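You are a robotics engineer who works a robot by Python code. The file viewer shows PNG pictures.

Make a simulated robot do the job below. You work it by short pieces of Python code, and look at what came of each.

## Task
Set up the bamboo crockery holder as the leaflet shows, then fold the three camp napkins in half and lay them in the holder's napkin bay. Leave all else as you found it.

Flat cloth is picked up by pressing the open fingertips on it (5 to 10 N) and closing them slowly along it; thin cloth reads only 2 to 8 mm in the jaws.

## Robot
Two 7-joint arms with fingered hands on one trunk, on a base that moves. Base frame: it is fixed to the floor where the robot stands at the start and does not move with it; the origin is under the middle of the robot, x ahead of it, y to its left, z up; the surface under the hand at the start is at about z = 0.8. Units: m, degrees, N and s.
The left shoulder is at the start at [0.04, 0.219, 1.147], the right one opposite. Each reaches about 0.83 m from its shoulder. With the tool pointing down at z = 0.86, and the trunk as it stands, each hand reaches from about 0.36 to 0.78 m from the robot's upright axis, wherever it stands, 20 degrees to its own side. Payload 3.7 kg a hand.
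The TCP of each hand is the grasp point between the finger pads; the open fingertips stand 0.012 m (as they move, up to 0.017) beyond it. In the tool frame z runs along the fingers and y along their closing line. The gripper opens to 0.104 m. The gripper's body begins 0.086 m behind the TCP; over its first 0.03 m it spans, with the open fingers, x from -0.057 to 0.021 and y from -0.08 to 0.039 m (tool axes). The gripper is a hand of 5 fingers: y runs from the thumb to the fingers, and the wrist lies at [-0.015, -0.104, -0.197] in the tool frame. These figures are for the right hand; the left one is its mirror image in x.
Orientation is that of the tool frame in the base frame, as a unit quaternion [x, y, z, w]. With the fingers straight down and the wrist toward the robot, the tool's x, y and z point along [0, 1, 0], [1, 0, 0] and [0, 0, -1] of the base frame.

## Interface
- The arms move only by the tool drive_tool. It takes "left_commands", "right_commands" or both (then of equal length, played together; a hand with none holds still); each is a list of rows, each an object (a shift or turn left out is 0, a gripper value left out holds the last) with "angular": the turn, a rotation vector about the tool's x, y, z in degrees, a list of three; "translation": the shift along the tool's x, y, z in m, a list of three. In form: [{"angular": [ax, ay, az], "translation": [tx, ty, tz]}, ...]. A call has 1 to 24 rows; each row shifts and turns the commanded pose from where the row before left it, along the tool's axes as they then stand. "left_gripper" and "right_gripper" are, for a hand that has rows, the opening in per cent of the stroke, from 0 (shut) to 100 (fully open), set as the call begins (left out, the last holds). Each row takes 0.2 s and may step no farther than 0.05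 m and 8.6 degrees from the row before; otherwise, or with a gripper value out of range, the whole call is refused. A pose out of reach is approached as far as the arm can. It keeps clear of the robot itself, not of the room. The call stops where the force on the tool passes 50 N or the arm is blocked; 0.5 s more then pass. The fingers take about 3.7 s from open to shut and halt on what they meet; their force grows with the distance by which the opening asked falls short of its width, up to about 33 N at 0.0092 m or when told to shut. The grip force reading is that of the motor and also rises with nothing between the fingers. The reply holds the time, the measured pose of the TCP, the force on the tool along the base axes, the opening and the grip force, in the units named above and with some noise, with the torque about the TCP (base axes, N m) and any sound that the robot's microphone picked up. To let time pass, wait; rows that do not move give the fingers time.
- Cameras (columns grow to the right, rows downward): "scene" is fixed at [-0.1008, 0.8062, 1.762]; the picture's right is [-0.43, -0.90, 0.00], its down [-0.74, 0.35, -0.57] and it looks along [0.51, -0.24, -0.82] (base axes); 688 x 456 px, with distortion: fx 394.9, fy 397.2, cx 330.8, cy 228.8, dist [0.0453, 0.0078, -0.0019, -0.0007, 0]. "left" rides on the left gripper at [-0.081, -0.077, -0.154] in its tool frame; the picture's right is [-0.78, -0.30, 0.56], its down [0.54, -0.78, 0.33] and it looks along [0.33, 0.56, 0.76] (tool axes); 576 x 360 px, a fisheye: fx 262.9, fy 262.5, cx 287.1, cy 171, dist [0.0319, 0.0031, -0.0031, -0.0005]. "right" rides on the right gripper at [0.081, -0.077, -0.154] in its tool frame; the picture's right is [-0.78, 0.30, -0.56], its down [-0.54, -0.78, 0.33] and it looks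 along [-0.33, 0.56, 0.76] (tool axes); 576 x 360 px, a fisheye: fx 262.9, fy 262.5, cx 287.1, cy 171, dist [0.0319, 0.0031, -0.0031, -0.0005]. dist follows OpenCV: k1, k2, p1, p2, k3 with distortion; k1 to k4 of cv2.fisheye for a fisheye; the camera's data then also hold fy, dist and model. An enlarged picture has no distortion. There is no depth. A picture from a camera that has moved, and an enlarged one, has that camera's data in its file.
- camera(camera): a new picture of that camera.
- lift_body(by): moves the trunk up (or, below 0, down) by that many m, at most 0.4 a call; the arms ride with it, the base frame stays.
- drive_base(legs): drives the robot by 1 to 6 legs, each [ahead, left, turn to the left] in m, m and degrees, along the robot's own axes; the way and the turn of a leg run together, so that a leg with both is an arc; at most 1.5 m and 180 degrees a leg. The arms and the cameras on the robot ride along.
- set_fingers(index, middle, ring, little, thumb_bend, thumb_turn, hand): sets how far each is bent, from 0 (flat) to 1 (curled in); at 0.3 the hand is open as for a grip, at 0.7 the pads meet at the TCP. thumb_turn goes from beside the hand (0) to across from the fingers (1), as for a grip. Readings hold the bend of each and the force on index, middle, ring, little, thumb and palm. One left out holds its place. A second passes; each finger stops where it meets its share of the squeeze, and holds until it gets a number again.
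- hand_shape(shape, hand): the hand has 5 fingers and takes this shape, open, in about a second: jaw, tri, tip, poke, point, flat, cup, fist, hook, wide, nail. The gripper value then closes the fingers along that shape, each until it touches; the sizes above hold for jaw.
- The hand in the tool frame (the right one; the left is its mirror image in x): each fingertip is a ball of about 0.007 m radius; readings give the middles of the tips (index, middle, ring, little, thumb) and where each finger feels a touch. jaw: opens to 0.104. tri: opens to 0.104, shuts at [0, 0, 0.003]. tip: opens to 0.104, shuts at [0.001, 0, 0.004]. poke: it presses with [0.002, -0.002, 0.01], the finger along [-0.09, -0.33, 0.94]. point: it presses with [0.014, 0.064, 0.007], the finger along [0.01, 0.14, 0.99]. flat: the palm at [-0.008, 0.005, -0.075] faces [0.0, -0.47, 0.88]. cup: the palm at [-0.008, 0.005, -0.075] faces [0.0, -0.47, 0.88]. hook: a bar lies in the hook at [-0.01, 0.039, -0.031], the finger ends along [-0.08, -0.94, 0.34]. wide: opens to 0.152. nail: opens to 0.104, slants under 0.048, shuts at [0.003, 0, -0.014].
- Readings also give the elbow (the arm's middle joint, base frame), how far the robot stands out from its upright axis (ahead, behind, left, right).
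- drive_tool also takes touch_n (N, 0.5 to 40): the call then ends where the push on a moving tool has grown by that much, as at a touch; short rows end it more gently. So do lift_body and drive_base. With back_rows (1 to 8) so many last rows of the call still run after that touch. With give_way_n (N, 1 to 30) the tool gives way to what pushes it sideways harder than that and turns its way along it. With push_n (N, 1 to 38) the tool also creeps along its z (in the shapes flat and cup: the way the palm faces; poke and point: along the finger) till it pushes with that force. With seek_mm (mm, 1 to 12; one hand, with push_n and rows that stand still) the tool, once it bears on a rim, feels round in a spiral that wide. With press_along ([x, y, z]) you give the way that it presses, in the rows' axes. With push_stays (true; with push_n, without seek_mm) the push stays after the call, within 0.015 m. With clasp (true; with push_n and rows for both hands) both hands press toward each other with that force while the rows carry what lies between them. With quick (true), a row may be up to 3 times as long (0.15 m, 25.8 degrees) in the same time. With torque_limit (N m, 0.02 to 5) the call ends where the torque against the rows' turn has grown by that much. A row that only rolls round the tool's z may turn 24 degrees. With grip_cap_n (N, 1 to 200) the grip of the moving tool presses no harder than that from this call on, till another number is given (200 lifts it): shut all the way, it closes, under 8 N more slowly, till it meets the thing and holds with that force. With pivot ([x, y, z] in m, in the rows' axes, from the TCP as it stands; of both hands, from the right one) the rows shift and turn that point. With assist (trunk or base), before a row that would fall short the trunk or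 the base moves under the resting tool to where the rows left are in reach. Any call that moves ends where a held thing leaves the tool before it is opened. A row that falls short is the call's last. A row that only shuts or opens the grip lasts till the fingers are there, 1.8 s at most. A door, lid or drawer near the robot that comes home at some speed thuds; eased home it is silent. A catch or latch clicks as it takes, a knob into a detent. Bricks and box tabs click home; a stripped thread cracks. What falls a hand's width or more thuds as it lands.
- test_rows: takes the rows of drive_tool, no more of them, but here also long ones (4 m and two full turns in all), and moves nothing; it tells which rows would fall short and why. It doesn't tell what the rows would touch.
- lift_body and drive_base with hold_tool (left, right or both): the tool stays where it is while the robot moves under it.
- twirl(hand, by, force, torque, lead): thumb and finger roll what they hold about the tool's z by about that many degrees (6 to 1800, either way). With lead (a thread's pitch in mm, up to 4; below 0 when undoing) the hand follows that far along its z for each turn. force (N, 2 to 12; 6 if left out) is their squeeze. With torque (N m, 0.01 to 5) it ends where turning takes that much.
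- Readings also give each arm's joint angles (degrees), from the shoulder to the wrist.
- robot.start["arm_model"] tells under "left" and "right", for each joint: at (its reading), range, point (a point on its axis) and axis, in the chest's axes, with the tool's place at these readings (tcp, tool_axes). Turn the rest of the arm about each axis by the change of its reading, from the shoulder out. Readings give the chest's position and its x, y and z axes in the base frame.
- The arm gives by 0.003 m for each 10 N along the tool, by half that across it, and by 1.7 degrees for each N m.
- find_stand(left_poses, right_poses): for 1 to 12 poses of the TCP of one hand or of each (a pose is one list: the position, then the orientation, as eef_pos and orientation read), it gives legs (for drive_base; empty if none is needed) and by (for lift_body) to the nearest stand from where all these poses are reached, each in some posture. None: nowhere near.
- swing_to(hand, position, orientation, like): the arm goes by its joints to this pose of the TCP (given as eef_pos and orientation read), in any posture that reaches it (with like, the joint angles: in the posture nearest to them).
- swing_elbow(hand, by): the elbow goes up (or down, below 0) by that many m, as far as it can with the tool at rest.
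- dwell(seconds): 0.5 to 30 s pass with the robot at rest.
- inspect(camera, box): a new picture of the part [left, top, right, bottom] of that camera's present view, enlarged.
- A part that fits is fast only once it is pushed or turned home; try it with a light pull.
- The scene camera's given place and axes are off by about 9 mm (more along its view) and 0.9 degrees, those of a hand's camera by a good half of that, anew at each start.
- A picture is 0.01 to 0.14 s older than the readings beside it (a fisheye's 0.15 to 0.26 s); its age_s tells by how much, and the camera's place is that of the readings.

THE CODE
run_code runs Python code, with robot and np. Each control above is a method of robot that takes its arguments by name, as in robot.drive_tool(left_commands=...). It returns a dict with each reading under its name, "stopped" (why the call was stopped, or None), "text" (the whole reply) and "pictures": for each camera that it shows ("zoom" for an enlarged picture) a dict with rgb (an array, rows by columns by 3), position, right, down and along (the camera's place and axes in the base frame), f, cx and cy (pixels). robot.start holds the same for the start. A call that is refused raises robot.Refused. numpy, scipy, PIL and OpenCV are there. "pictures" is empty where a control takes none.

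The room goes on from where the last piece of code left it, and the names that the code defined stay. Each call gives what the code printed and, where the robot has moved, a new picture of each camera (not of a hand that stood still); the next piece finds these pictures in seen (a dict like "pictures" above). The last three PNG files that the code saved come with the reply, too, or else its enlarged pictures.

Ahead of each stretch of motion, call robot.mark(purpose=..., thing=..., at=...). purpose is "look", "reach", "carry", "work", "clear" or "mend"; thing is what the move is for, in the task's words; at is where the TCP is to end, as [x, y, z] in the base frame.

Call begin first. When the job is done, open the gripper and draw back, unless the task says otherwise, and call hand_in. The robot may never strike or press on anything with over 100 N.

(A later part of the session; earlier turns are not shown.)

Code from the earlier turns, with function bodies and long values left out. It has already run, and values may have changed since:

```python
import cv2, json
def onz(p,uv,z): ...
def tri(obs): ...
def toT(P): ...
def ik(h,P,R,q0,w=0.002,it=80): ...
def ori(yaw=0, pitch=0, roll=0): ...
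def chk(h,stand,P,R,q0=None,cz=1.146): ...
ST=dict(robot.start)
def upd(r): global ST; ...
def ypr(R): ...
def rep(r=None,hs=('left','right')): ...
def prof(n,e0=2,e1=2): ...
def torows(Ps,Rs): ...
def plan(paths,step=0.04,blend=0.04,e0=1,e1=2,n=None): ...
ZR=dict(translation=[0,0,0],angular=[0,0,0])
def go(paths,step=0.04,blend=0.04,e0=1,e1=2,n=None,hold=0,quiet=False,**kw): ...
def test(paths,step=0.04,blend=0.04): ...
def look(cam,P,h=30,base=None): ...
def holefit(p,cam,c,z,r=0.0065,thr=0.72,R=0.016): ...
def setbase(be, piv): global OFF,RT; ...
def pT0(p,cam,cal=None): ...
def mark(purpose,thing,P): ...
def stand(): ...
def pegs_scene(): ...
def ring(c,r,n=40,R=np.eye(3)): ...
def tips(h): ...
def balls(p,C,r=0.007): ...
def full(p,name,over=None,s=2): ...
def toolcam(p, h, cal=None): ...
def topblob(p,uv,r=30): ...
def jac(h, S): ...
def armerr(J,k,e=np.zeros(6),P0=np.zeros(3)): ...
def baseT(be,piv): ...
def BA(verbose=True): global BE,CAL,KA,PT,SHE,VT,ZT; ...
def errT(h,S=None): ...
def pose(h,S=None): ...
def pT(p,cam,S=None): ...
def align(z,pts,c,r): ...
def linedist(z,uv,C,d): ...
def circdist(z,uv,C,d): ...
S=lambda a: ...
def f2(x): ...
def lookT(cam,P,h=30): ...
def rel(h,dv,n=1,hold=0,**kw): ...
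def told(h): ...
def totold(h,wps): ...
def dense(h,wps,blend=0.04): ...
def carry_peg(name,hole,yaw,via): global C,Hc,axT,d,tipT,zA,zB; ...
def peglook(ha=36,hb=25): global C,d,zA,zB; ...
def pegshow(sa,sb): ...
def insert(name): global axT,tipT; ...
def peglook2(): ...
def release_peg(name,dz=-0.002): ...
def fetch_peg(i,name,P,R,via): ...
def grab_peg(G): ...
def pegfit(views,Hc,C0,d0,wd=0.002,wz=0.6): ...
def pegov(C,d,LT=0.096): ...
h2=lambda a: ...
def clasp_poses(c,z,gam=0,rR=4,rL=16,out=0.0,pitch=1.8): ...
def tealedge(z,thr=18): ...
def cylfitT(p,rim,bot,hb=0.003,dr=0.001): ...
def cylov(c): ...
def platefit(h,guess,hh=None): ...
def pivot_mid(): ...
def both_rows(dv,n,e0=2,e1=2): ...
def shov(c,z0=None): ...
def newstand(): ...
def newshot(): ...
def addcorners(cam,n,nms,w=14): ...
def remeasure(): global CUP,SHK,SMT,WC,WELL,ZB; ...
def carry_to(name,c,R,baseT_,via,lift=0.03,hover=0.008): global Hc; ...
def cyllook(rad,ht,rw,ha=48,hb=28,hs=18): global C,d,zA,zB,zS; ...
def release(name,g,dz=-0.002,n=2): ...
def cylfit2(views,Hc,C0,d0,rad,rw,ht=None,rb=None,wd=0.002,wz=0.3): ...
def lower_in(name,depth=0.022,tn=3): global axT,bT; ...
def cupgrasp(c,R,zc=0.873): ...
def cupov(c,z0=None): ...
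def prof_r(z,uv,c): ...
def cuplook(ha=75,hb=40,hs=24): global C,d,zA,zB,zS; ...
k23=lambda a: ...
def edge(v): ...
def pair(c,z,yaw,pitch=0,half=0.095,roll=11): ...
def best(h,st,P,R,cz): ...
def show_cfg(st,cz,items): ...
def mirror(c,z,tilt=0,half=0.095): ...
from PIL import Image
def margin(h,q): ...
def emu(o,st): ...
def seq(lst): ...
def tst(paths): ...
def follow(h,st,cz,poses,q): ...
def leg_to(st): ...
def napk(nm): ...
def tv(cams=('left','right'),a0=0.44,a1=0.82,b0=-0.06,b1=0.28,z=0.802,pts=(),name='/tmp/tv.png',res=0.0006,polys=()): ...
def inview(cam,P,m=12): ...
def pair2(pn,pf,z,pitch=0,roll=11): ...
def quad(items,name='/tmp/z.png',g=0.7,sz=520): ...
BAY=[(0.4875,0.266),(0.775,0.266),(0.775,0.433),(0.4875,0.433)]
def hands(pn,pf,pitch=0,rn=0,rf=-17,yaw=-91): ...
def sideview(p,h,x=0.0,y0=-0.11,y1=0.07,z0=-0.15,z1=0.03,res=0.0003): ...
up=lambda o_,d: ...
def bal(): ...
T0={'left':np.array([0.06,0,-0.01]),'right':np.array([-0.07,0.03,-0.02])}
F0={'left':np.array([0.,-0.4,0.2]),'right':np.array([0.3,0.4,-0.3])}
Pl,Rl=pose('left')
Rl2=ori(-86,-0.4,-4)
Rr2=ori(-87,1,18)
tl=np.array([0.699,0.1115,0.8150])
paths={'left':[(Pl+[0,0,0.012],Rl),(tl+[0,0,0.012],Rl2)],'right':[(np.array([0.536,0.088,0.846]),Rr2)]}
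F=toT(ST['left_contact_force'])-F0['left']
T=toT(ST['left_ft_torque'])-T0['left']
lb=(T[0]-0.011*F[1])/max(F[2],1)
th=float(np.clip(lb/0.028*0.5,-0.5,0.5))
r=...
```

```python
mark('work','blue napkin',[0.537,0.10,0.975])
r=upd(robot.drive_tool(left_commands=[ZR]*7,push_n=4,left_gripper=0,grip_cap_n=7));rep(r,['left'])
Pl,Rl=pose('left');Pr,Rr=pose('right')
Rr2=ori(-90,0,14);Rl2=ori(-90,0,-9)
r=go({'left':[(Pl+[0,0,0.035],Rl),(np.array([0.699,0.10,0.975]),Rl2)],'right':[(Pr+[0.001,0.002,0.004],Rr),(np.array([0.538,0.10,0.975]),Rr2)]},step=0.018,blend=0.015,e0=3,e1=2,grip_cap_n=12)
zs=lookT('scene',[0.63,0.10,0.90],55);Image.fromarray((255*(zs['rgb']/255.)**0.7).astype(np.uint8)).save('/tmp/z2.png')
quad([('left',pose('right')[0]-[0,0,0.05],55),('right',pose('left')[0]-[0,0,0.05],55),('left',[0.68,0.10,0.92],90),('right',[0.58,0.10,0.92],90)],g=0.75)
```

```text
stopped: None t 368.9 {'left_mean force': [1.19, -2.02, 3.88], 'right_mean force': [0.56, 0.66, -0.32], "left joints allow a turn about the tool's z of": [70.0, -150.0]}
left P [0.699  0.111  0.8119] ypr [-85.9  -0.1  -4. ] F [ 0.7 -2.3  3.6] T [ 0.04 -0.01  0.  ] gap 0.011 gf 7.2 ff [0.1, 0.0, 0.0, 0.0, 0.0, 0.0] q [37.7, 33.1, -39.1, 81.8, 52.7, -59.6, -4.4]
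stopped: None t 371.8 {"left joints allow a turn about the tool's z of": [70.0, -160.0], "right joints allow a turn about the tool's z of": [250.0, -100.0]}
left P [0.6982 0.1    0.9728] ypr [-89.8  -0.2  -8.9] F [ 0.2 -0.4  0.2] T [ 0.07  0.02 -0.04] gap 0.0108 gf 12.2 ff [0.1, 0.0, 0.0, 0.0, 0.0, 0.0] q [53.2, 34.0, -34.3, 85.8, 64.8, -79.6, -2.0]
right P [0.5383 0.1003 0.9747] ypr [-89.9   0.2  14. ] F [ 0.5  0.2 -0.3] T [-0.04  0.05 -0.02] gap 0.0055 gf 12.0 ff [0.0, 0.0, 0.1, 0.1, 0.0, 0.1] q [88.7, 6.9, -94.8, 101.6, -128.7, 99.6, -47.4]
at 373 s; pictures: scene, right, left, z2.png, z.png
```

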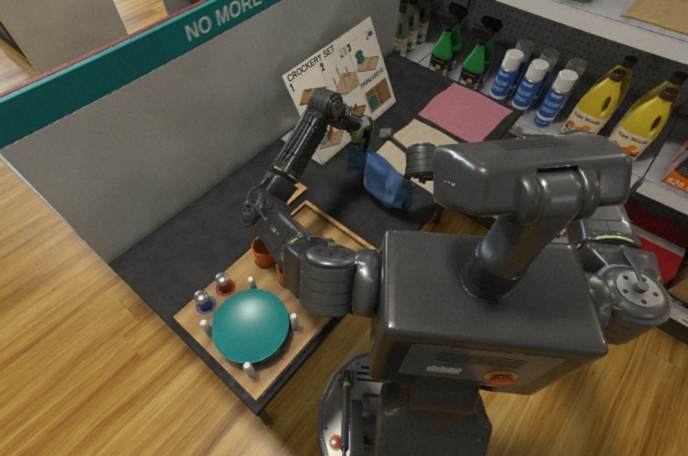

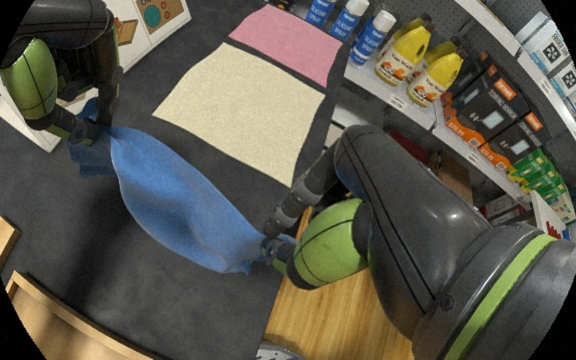

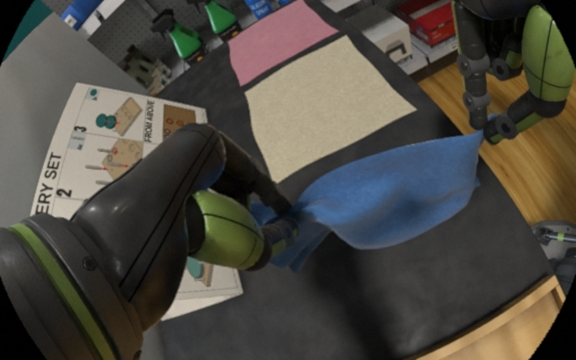

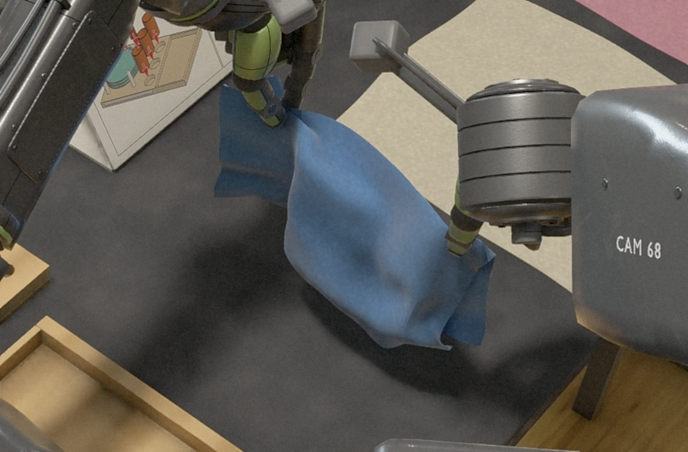

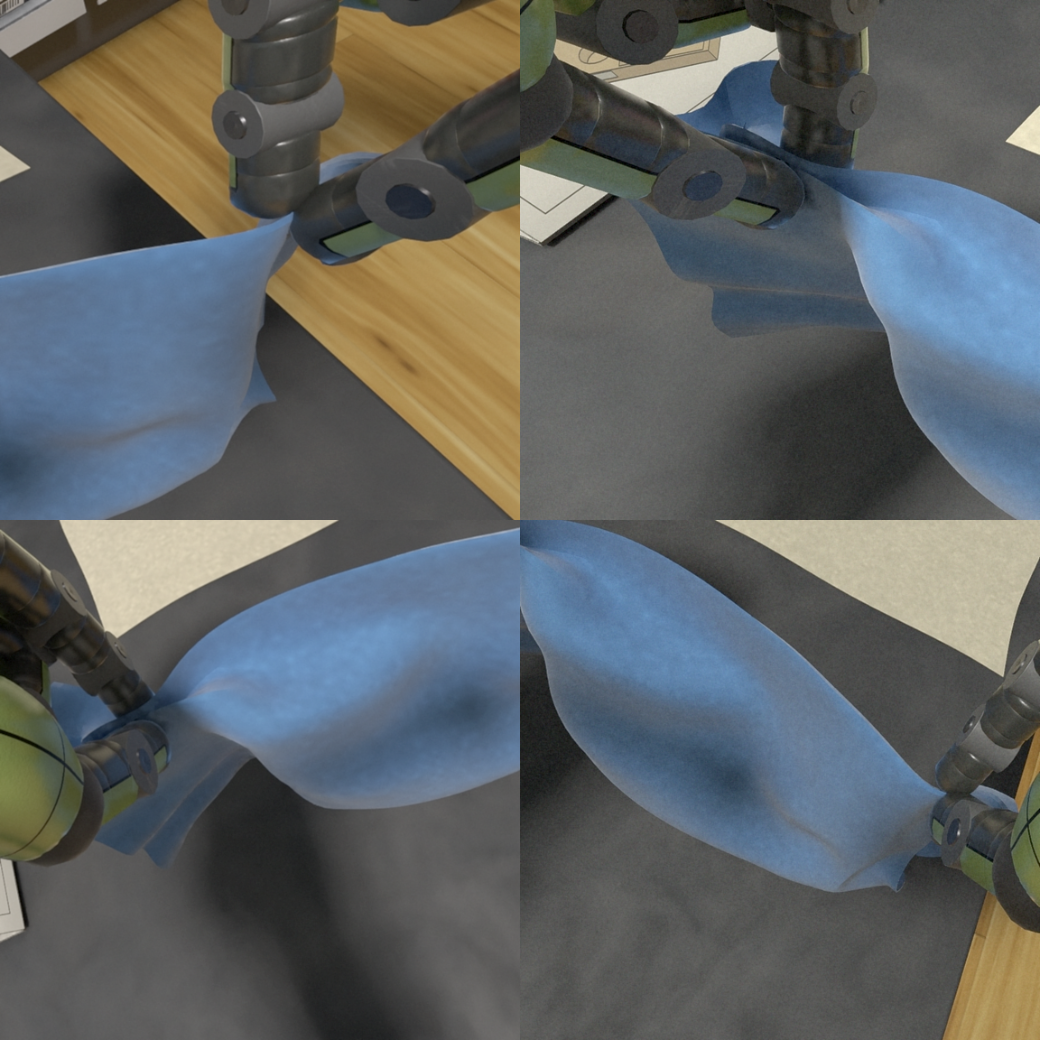

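```python
def pick(p,name,s=1.6,g=0.65,step=50):
    im=(255*(p['rgb']/255.)**g).astype(np.uint8);im=cv2.resize(im,None,fx=s,fy=s,interpolation=cv2.INTER_CUBIC)
    H,W=p['rgb'].shape[:2]
    for x in range(0,W,step): cv2.line(im,(int(x*s),0),(int(x*s),8),(255,255,0),1);cv2.putText(im,str(x),(int(x*s)+2,20),0,0.4,(255,255,0),1)
    for y in range(0,H,step): cv2.line(im,(0,int(y*s)),(8,int(y*s)),(255,255,0),1);cv2.putText(im,str(y),(10,int(y*s)+4),0,0.4,(255,255,0),1)
    Image.fromarray(im).save(name)
zs=lookT('scene',[0.63,0.10,0.91],42);pick(zs,'/tmp/a.png',2)
zl=lookT('left',[0.66,0.11,0.89],115);pick(zl,'/tmp/b.png',2)
zr=lookT('right',[0.62,0.11,0.90],125);pick(zr,'/tmp/c.png',2)
print(zs['rgb'].shape,zl['rgb'].shape,zr['rgb'].shape)
```

```text
(452, 688, 3) (576, 576, 3) (576, 576, 3)
at 373 s; pictures: a.png, b.png, c.png
```

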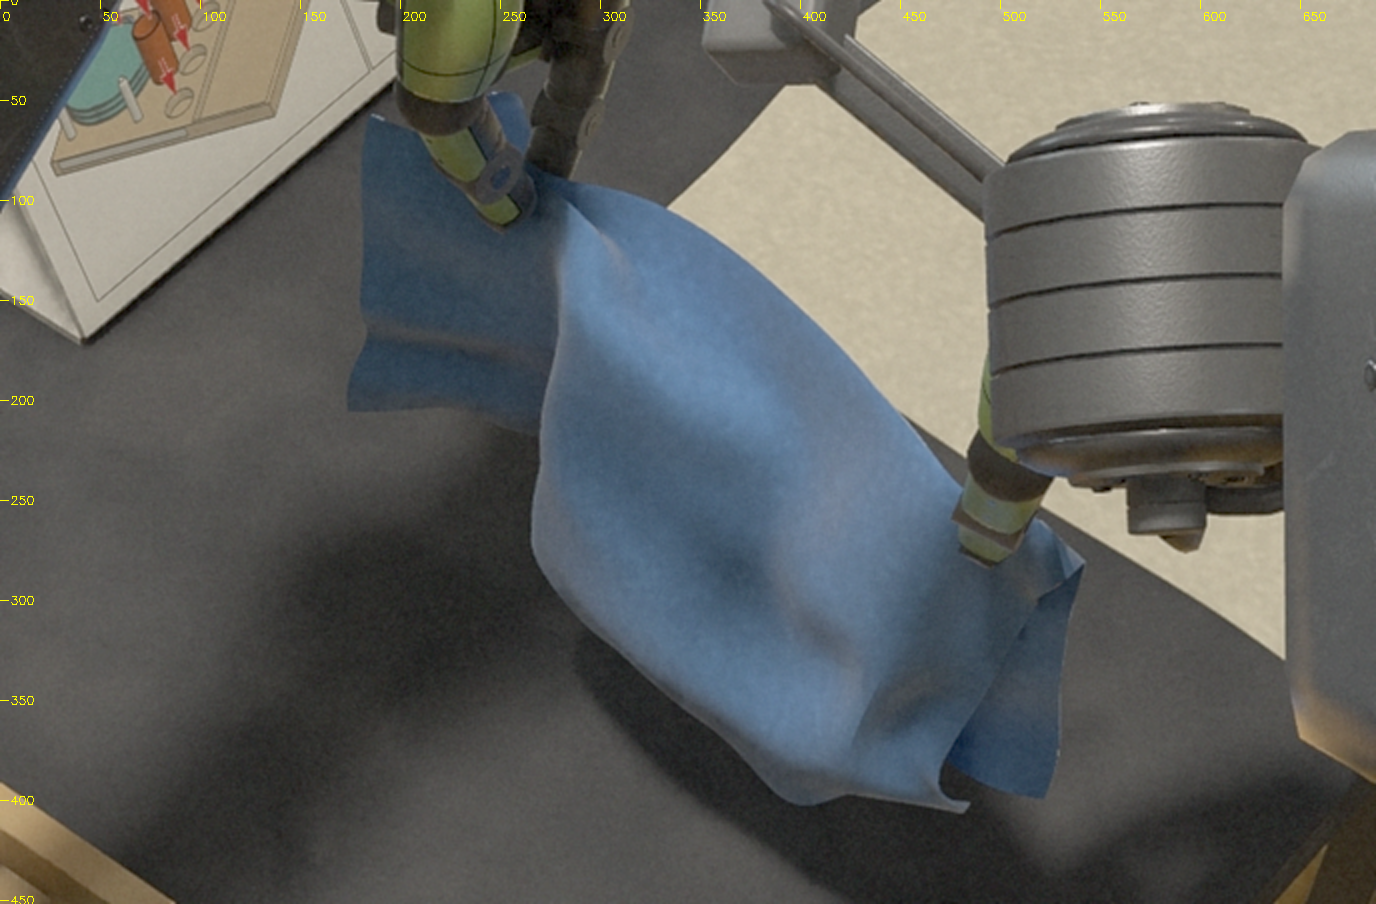

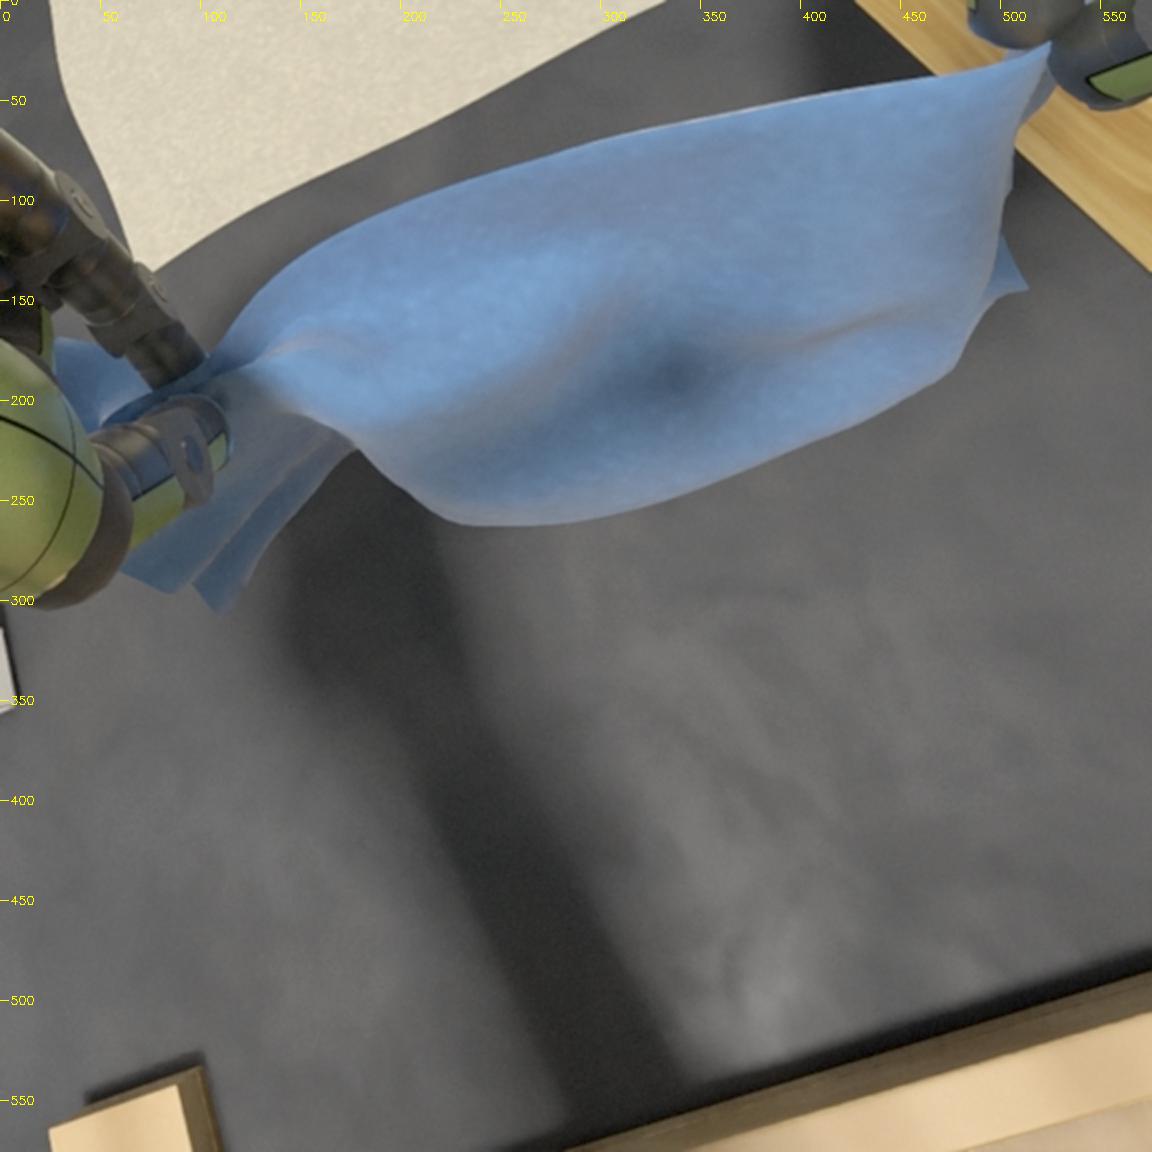

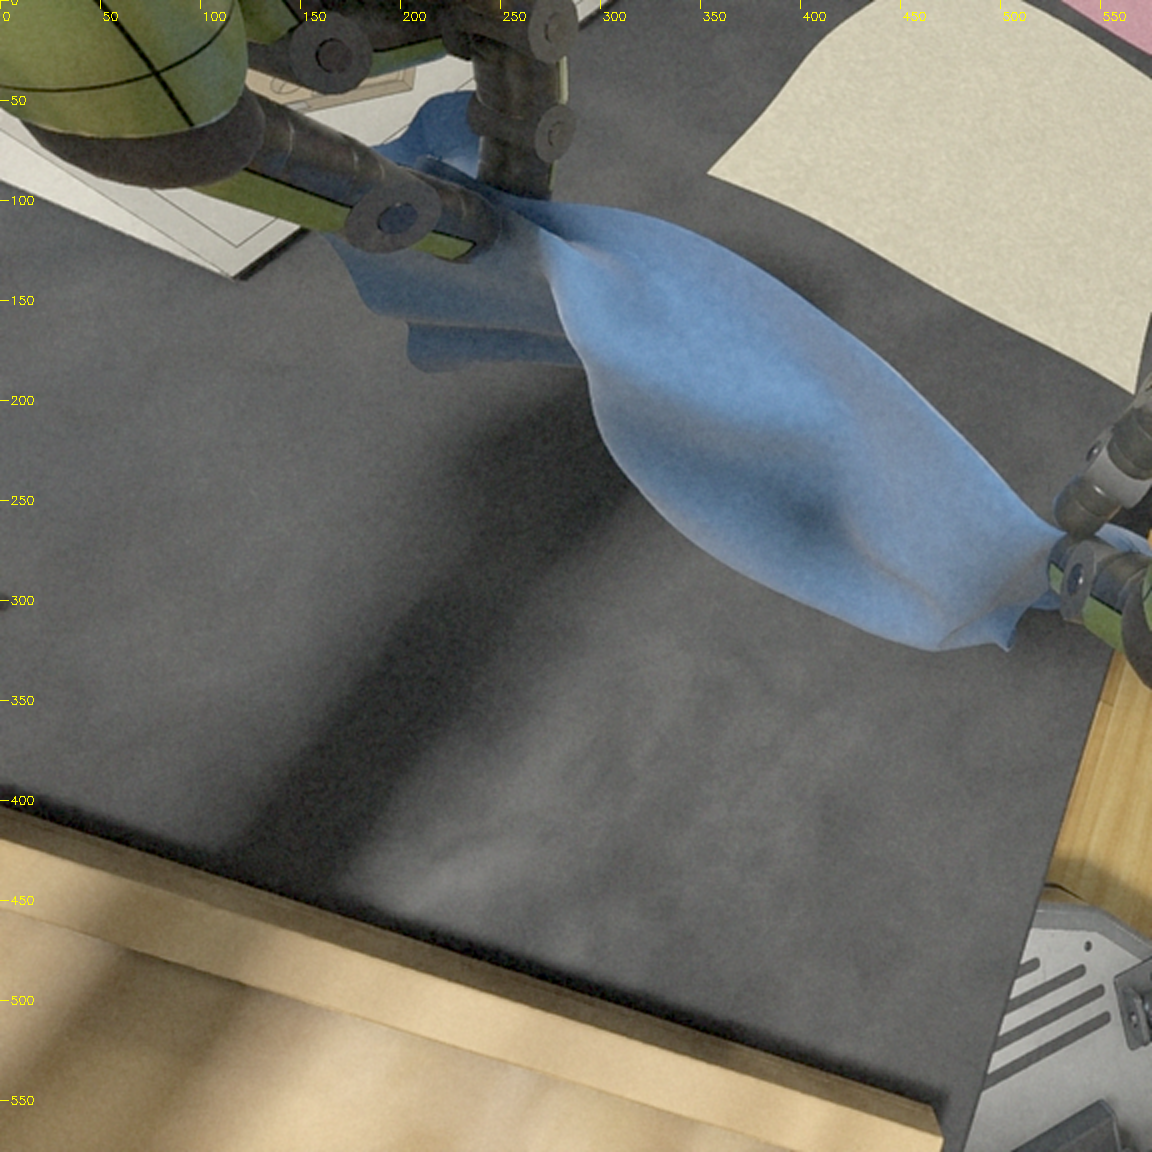

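```python
for nm,obs in [('farL',[(zs,(174,205)),(zl,(110,306)),(zr,(210,185))]),('nearL hem',[(zs,(482,405)),(zl,(514,144)),(zr,(503,324))]),('nearL crease',[(zs,(400,402)),(zl,(475,184)),(zr,(467,325))]),('flute',[(zs,(268,280)),(zl,(230,261)),(zr,(310,240))]),('far top L',[(zs,(186,57)),(zr,(165,115))]),('far top R',[(zs,(255,47)),(zr,(225,47))])]:
    P,e=tri(obs);print(nm,P.round(3),np.round(e,4))
print('nearR',[onz(zs,(522,398),zz).round(3) for zz in (0.85,0.86,0.87,0.88)])
print('near top',[onz(zs,(541,282),zz).round(3) for zz in (0.95,0.96,0.97)])
```

```text
farL [0.739 0.113 0.866] [0.0023 0.002  0.0017]
nearL hem [0.524 0.123 0.869] [0.0035 0.001  0.0031]
nearL crease [0.552 0.136 0.866] [0.0091 0.0056 0.0035]
flute [0.668 0.118 0.859] [0.0028 0.0023 0.0038]
far top L [0.728 0.112 0.968] [0.0121 0.0121]
far top R [0.714 0.08  0.977] [0.0005 0.0005]
nearR [array([[0.514, 0.088, 0.85 ]]), array([[0.511, 0.096, 0.86 ]]), array([[0.508, 0.103, 0.87 ]]), array([[0.505, 0.111, 0.88 ]])]
near top [array([[0.518, 0.096, 0.95 ]]), array([[0.515, 0.105, 0.96 ]]), array([[0.511, 0.113, 0.97 ]])]
at 373 s; pictures: none, as the robot has not moved
```

```python
Pl,Rl=pose('left');Pr,Rr=pose('right')
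mark('carry','blue napkin',[0.545,0.385,0.828])
r=go({'left':[(np.array([0.711,0.085,0.921]),Rl)],'right':[(np.array([0.545,0.085,0.923]),Rr)]},step=0.02,quiet=True);rep(r)
r=upd(robot.drive_base(legs=[leg_to((0.221,0.665,-55))]));rep(r);print(stand());k=newstand()
zs=lookT('scene',[0.63,0.28,0.86],50);pick(zs,'/tmp/a.png',1.5)
tv(a0=0.44,a1=0.82,b0=0.16,b1=0.46,z=0.8254,polys=[BAY],pts=[pose('left')[0],pose('right')[0]])
```

```text
stopped: None t 374.2 {"left joints allow a turn about the tool's z of": [60.0, -140.0], "right joints allow a turn about the tool's z of": [280.0, -150.0]}
left P [0.711  0.0851 0.9209] ypr [-90.2  -0.2  -9. ] F [ 0.1 -0.5  0.6] T [ 0.1  -0.   -0.02] gap 0.0108 gf 12.0 ff [0.1, 0.0, 0.0, 0.1, 0.0, 0.0] q [50.8, 31.3, -35.5, 77.6, 63.6, -73.5, -8.8]
right P [0.5448 0.0858 0.9223] ypr [-90.    0.2  14. ] F [ 0.8  0.4 -0.4] T [-0.07  0.08 -0.05] gap 0.0055 gf 11.1 ff [0.1, 0.0, 0.0, 0.0, 0.0, 0.0] q [84.3, 6.7, -99.6, 97.1, -133.8, 93.8, -47.2]
stopped: None t 376.6 {}
left P [0.7086 0.2834 0.9209] ypr [-90.5  -0.2  -9. ] F [ 0.4 -0.4  0.7] T [ 0.11  0.02 -0.05] gap 0.0106 gf 11.7 ff [0.0, 0.0, 0.0, 0.0, 0.0, 0.0] q [50.8, 31.3, -35.5, 77.5, 63.6, -73.5, -8.8]
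right P [0.5424 0.2841 0.9232] ypr [-90.2   0.3  13.9] F [ 0.7  0.5 -0.2] T [-0.05  0.07 -0.06] gap 0.0055 gf 12.3 ff [0.0, 0.0, 0.0, 0.1, 0.1, 0.0] q [84.4, 6.7, -99.5, 97.0, -133.8, 93.7, -47.3]
[  0.2223   0.6662 -54.8798]
at 378 s; pictures: scene, right, left, a.png, tv.png
```

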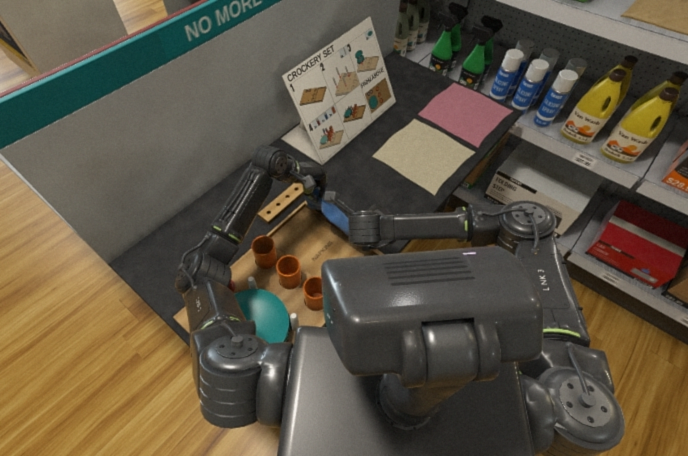

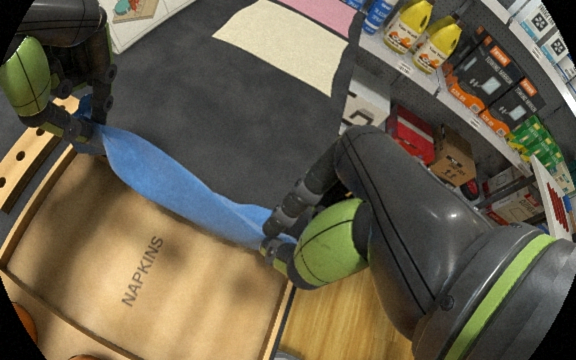

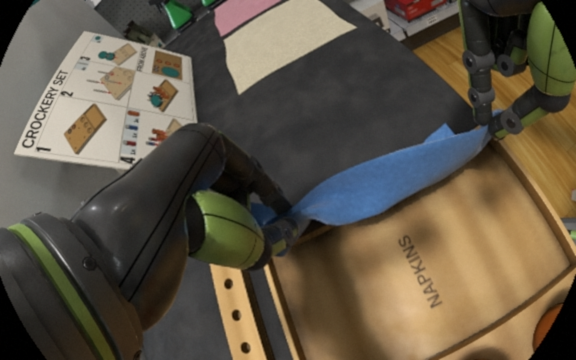

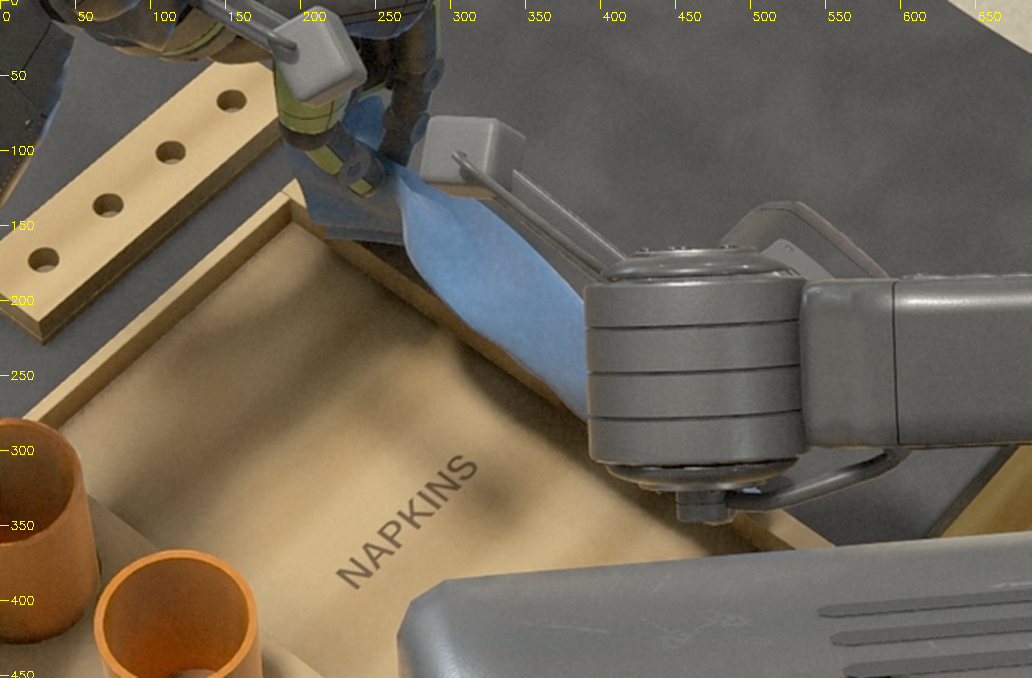

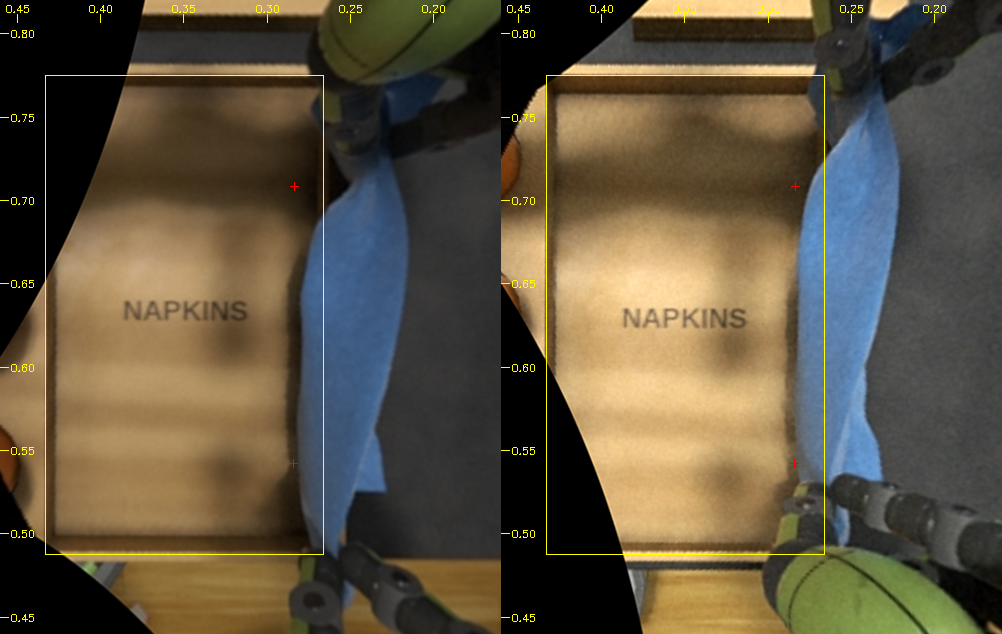

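```python
L=[hands((0.545,0.345,0.888),(0.711,0.342,0.886),2,rn=14,rf=-9,yaw=-90),hands((0.545,0.388,0.828),(0.711,0.384,0.827),4,rn=14,rf=-9,yaw=-90)]
r=go(seq(L),step=0.016,blend=0.05,e0=1,e1=2)
zs=lookT('scene',[0.63,0.33,0.83],45);pick(zs,'/tmp/a.png',1.5)
tv(a0=0.46,a1=0.80,b0=0.23,b1=0.45,z=0.811,polys=[BAY],res=0.0005)
```

```text
stopped: None t 381.1 {"left joints allow a turn about the tool's z of": [120.0, -120.0], "right joints allow a turn about the tool's z of": [250.0, -60.0]}
left P [0.7112 0.3841 0.8275] ypr [-89.8   4.2  -9. ] F [-0.1 -0.4  0.6] T [ 0.08 -0.02 -0.01] gap 0.0106 gf 12.2 ff [0.0, 0.0, 0.0, 0.0, 0.0, 0.0] q [26.2, 44.4, -28.4, 91.2, 68.6, -58.0, -15.5]
right P [0.5451 0.3888 0.8275] ypr [-89.8   3.8  14.2] F [ 0.5  0.2 -0.2] T [-0.05  0.06 -0.02] gap 0.0055 gf 12.1 ff [0.1, 0.0, 0.1, 0.1, 0.0, 0.0] q [64.9, -6.1, -102.6, 92.0, -152.3, 103.5, -40.2]
at 381 s; pictures: scene, right, left, a.png, tv.png
```

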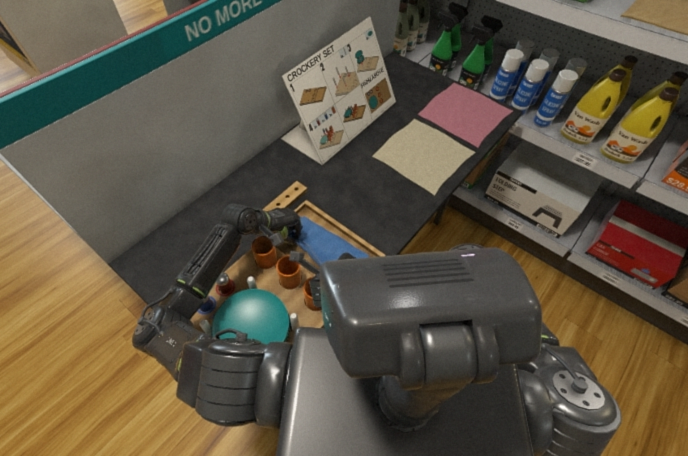

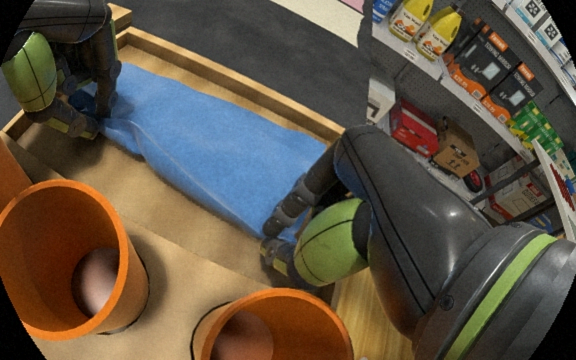

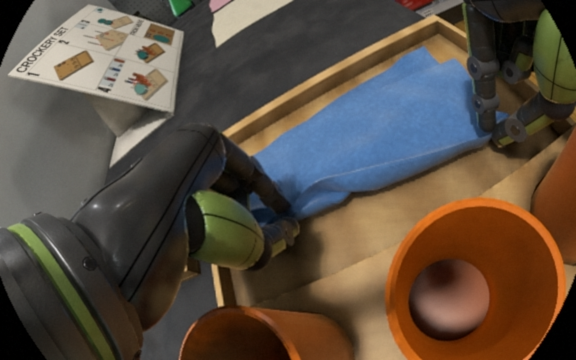

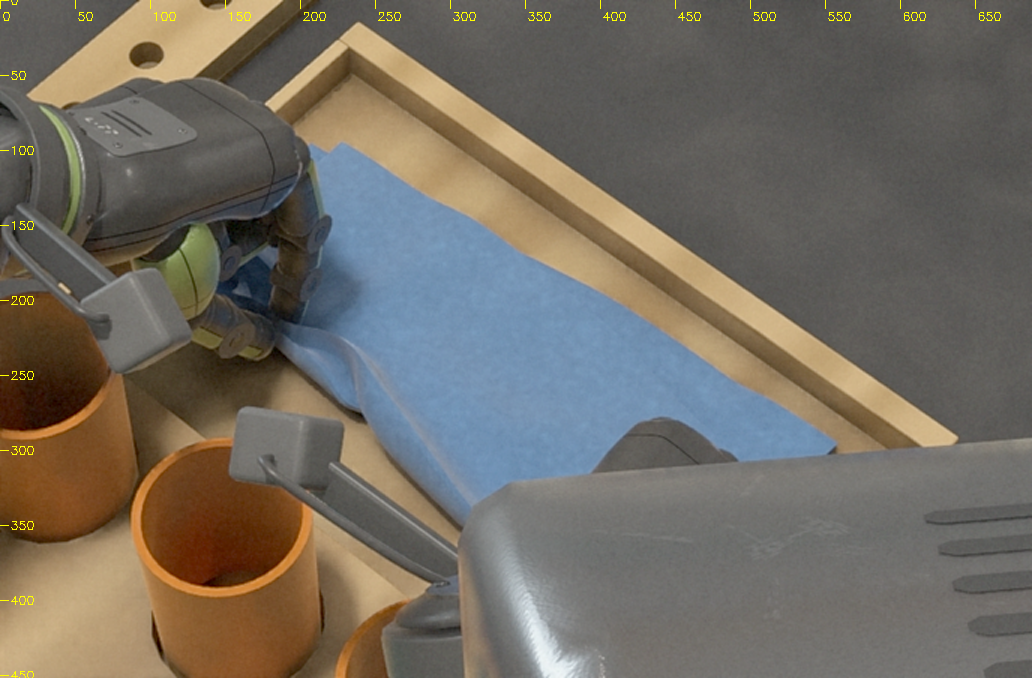

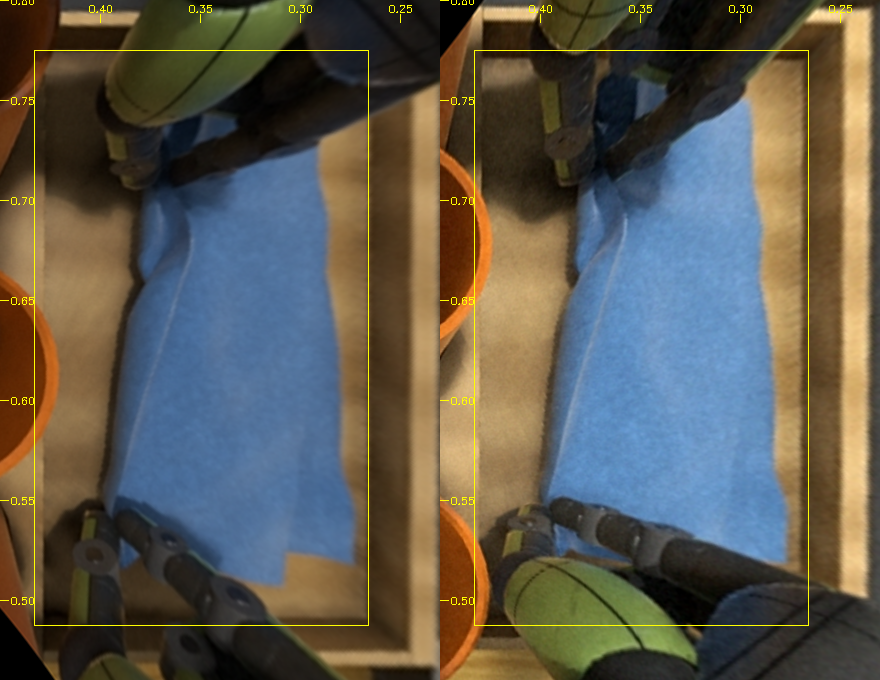

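```python
mark('work','blue napkin',[0.547,0.281,0.917])
L=[hands((0.546,0.345,0.872),(0.711,0.340,0.870),2,rn=14,rf=-9,yaw=-90),hands((0.547,0.306,0.918),(0.711,0.300,0.914),0,rn=14,rf=-9,yaw=-90),hands((0.547,0.281,0.918),(0.711,0.284,0.914),0,rn=14,rf=-9,yaw=-90)]
r=go(seq(L),step=0.018,blend=0.012,e0=1,e1=2)
zs=lookT('scene',[0.63,0.29,0.85],45);pick(zs,'/tmp/a.png',1.5)
quad([('left',[0.53,0.28,0.84],45),('right',[0.53,0.28,0.83],60),('left',[0.73,0.28,0.84],70),('right',[0.73,0.28,0.84],45)],g=0.7)
tv(a0=0.46,a1=0.80,b0=0.20,b1=0.42,z=0.811,polys=[BAY],res=0.0005)
```

```text
stopped: None t 383.5 {"left joints allow a turn about the tool's z of": [60.0, -140.0], "right joints allow a turn about the tool's z of": [280.0, -150.0]}
left P [0.7106 0.2831 0.9129] ypr [-90.5  -0.3  -9.2] F [ 0.1 -0.4  0.6] T [ 0.09  0.   -0.02] gap 0.0106 gf 12.0 ff [0.0, 0.0, 0.0, 0.1, 0.0, 0.0] q [50.2, 31.1, -35.3, 76.6, 63.6, -72.8, -9.7]
right P [0.5466 0.2808 0.9185] ypr [-90.3   0.5  14. ] F [ 0.6  0.4 -0.3] T [-0.06  0.07 -0.05] gap 0.0055 gf 12.5 ff [0.0, 0.1, 0.0, 0.0, 0.0, 0.0] q [81.6, 6.5, -97.3, 95.5, -136.6, 94.7, -49.5]
at 384 s; pictures: scene, right, left, a.png, z.png, tv.png
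```

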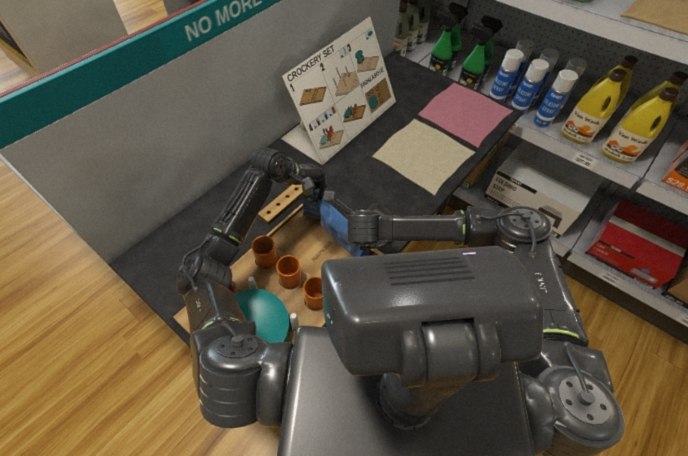

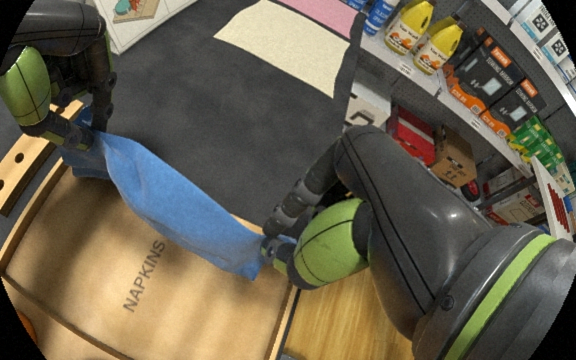

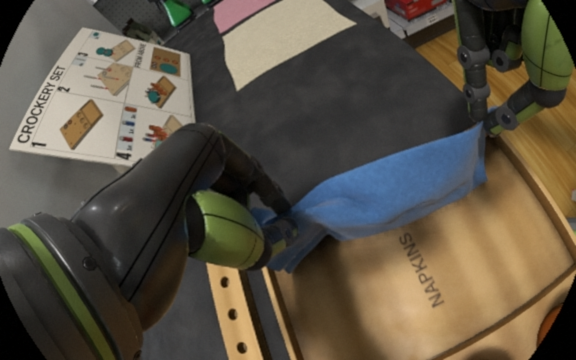

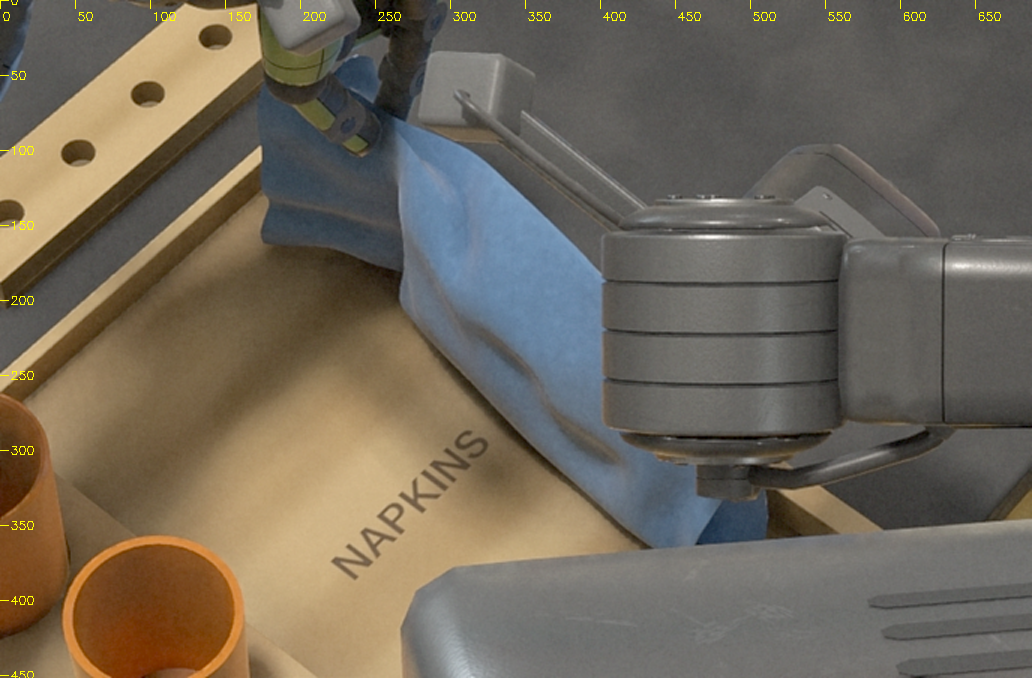

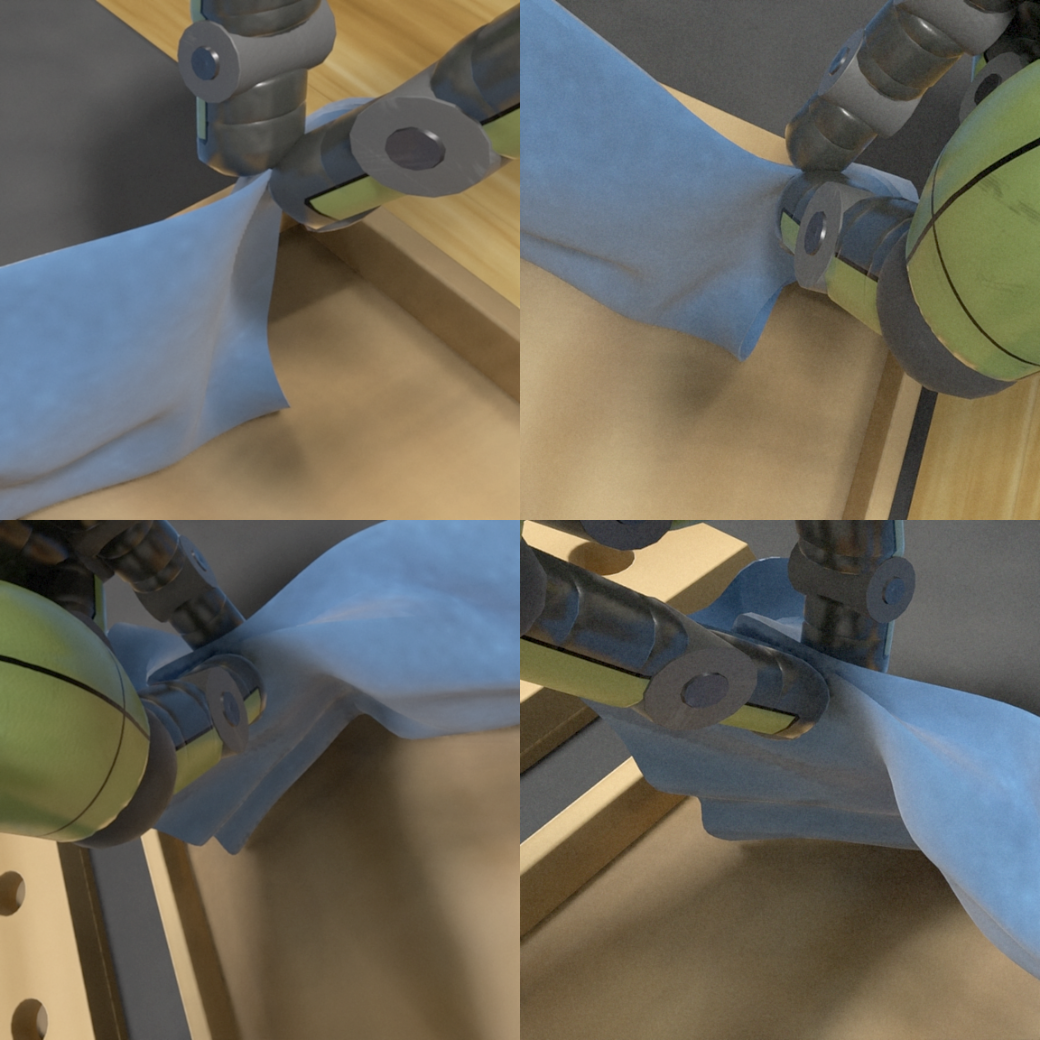

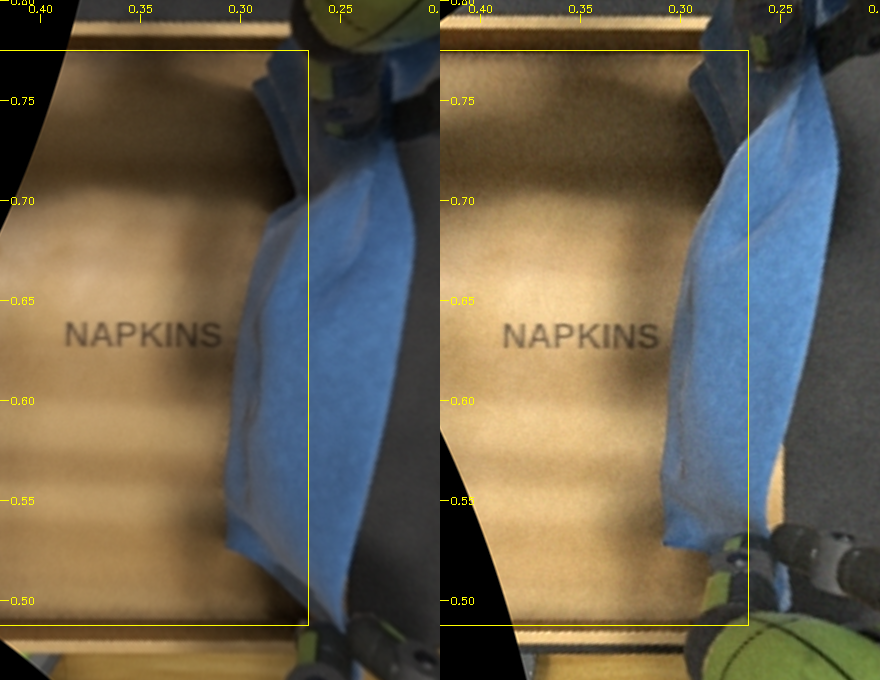

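```python
import inspect as _i
from PIL import Image
ps={c:robot.camera(camera=c)['pictures'][c] for c in ('scene','left','right')}
for c in ps: Image.fromarray(ps[c]['rgb']).resize((ps[c]['rgb'].shape[1]*2,ps[c]['rgb'].shape[0]*2),Image.LANCZOS).save(f'now_{c}.png')
print(pose('right'),pose('left'),stand())
```

```text
(array([0.5466, 0.2808, 0.9185]), array([[ 0.9704, -0.0044,  0.2414],
       [-0.0022, -1.    , -0.0095],
       [ 0.2415,  0.0087, -0.9704]])) (array([0.7106, 0.2831, 0.9129]), array([[ 0.9872, -0.0081, -0.1592],
       [-0.0071, -1.    ,  0.0066],
       [-0.1593, -0.0054, -0.9872]])) [  0.2222   0.6661 -54.8798]
at 384 s; pictures: now_scene.png, now_left.png, now_right.png
```

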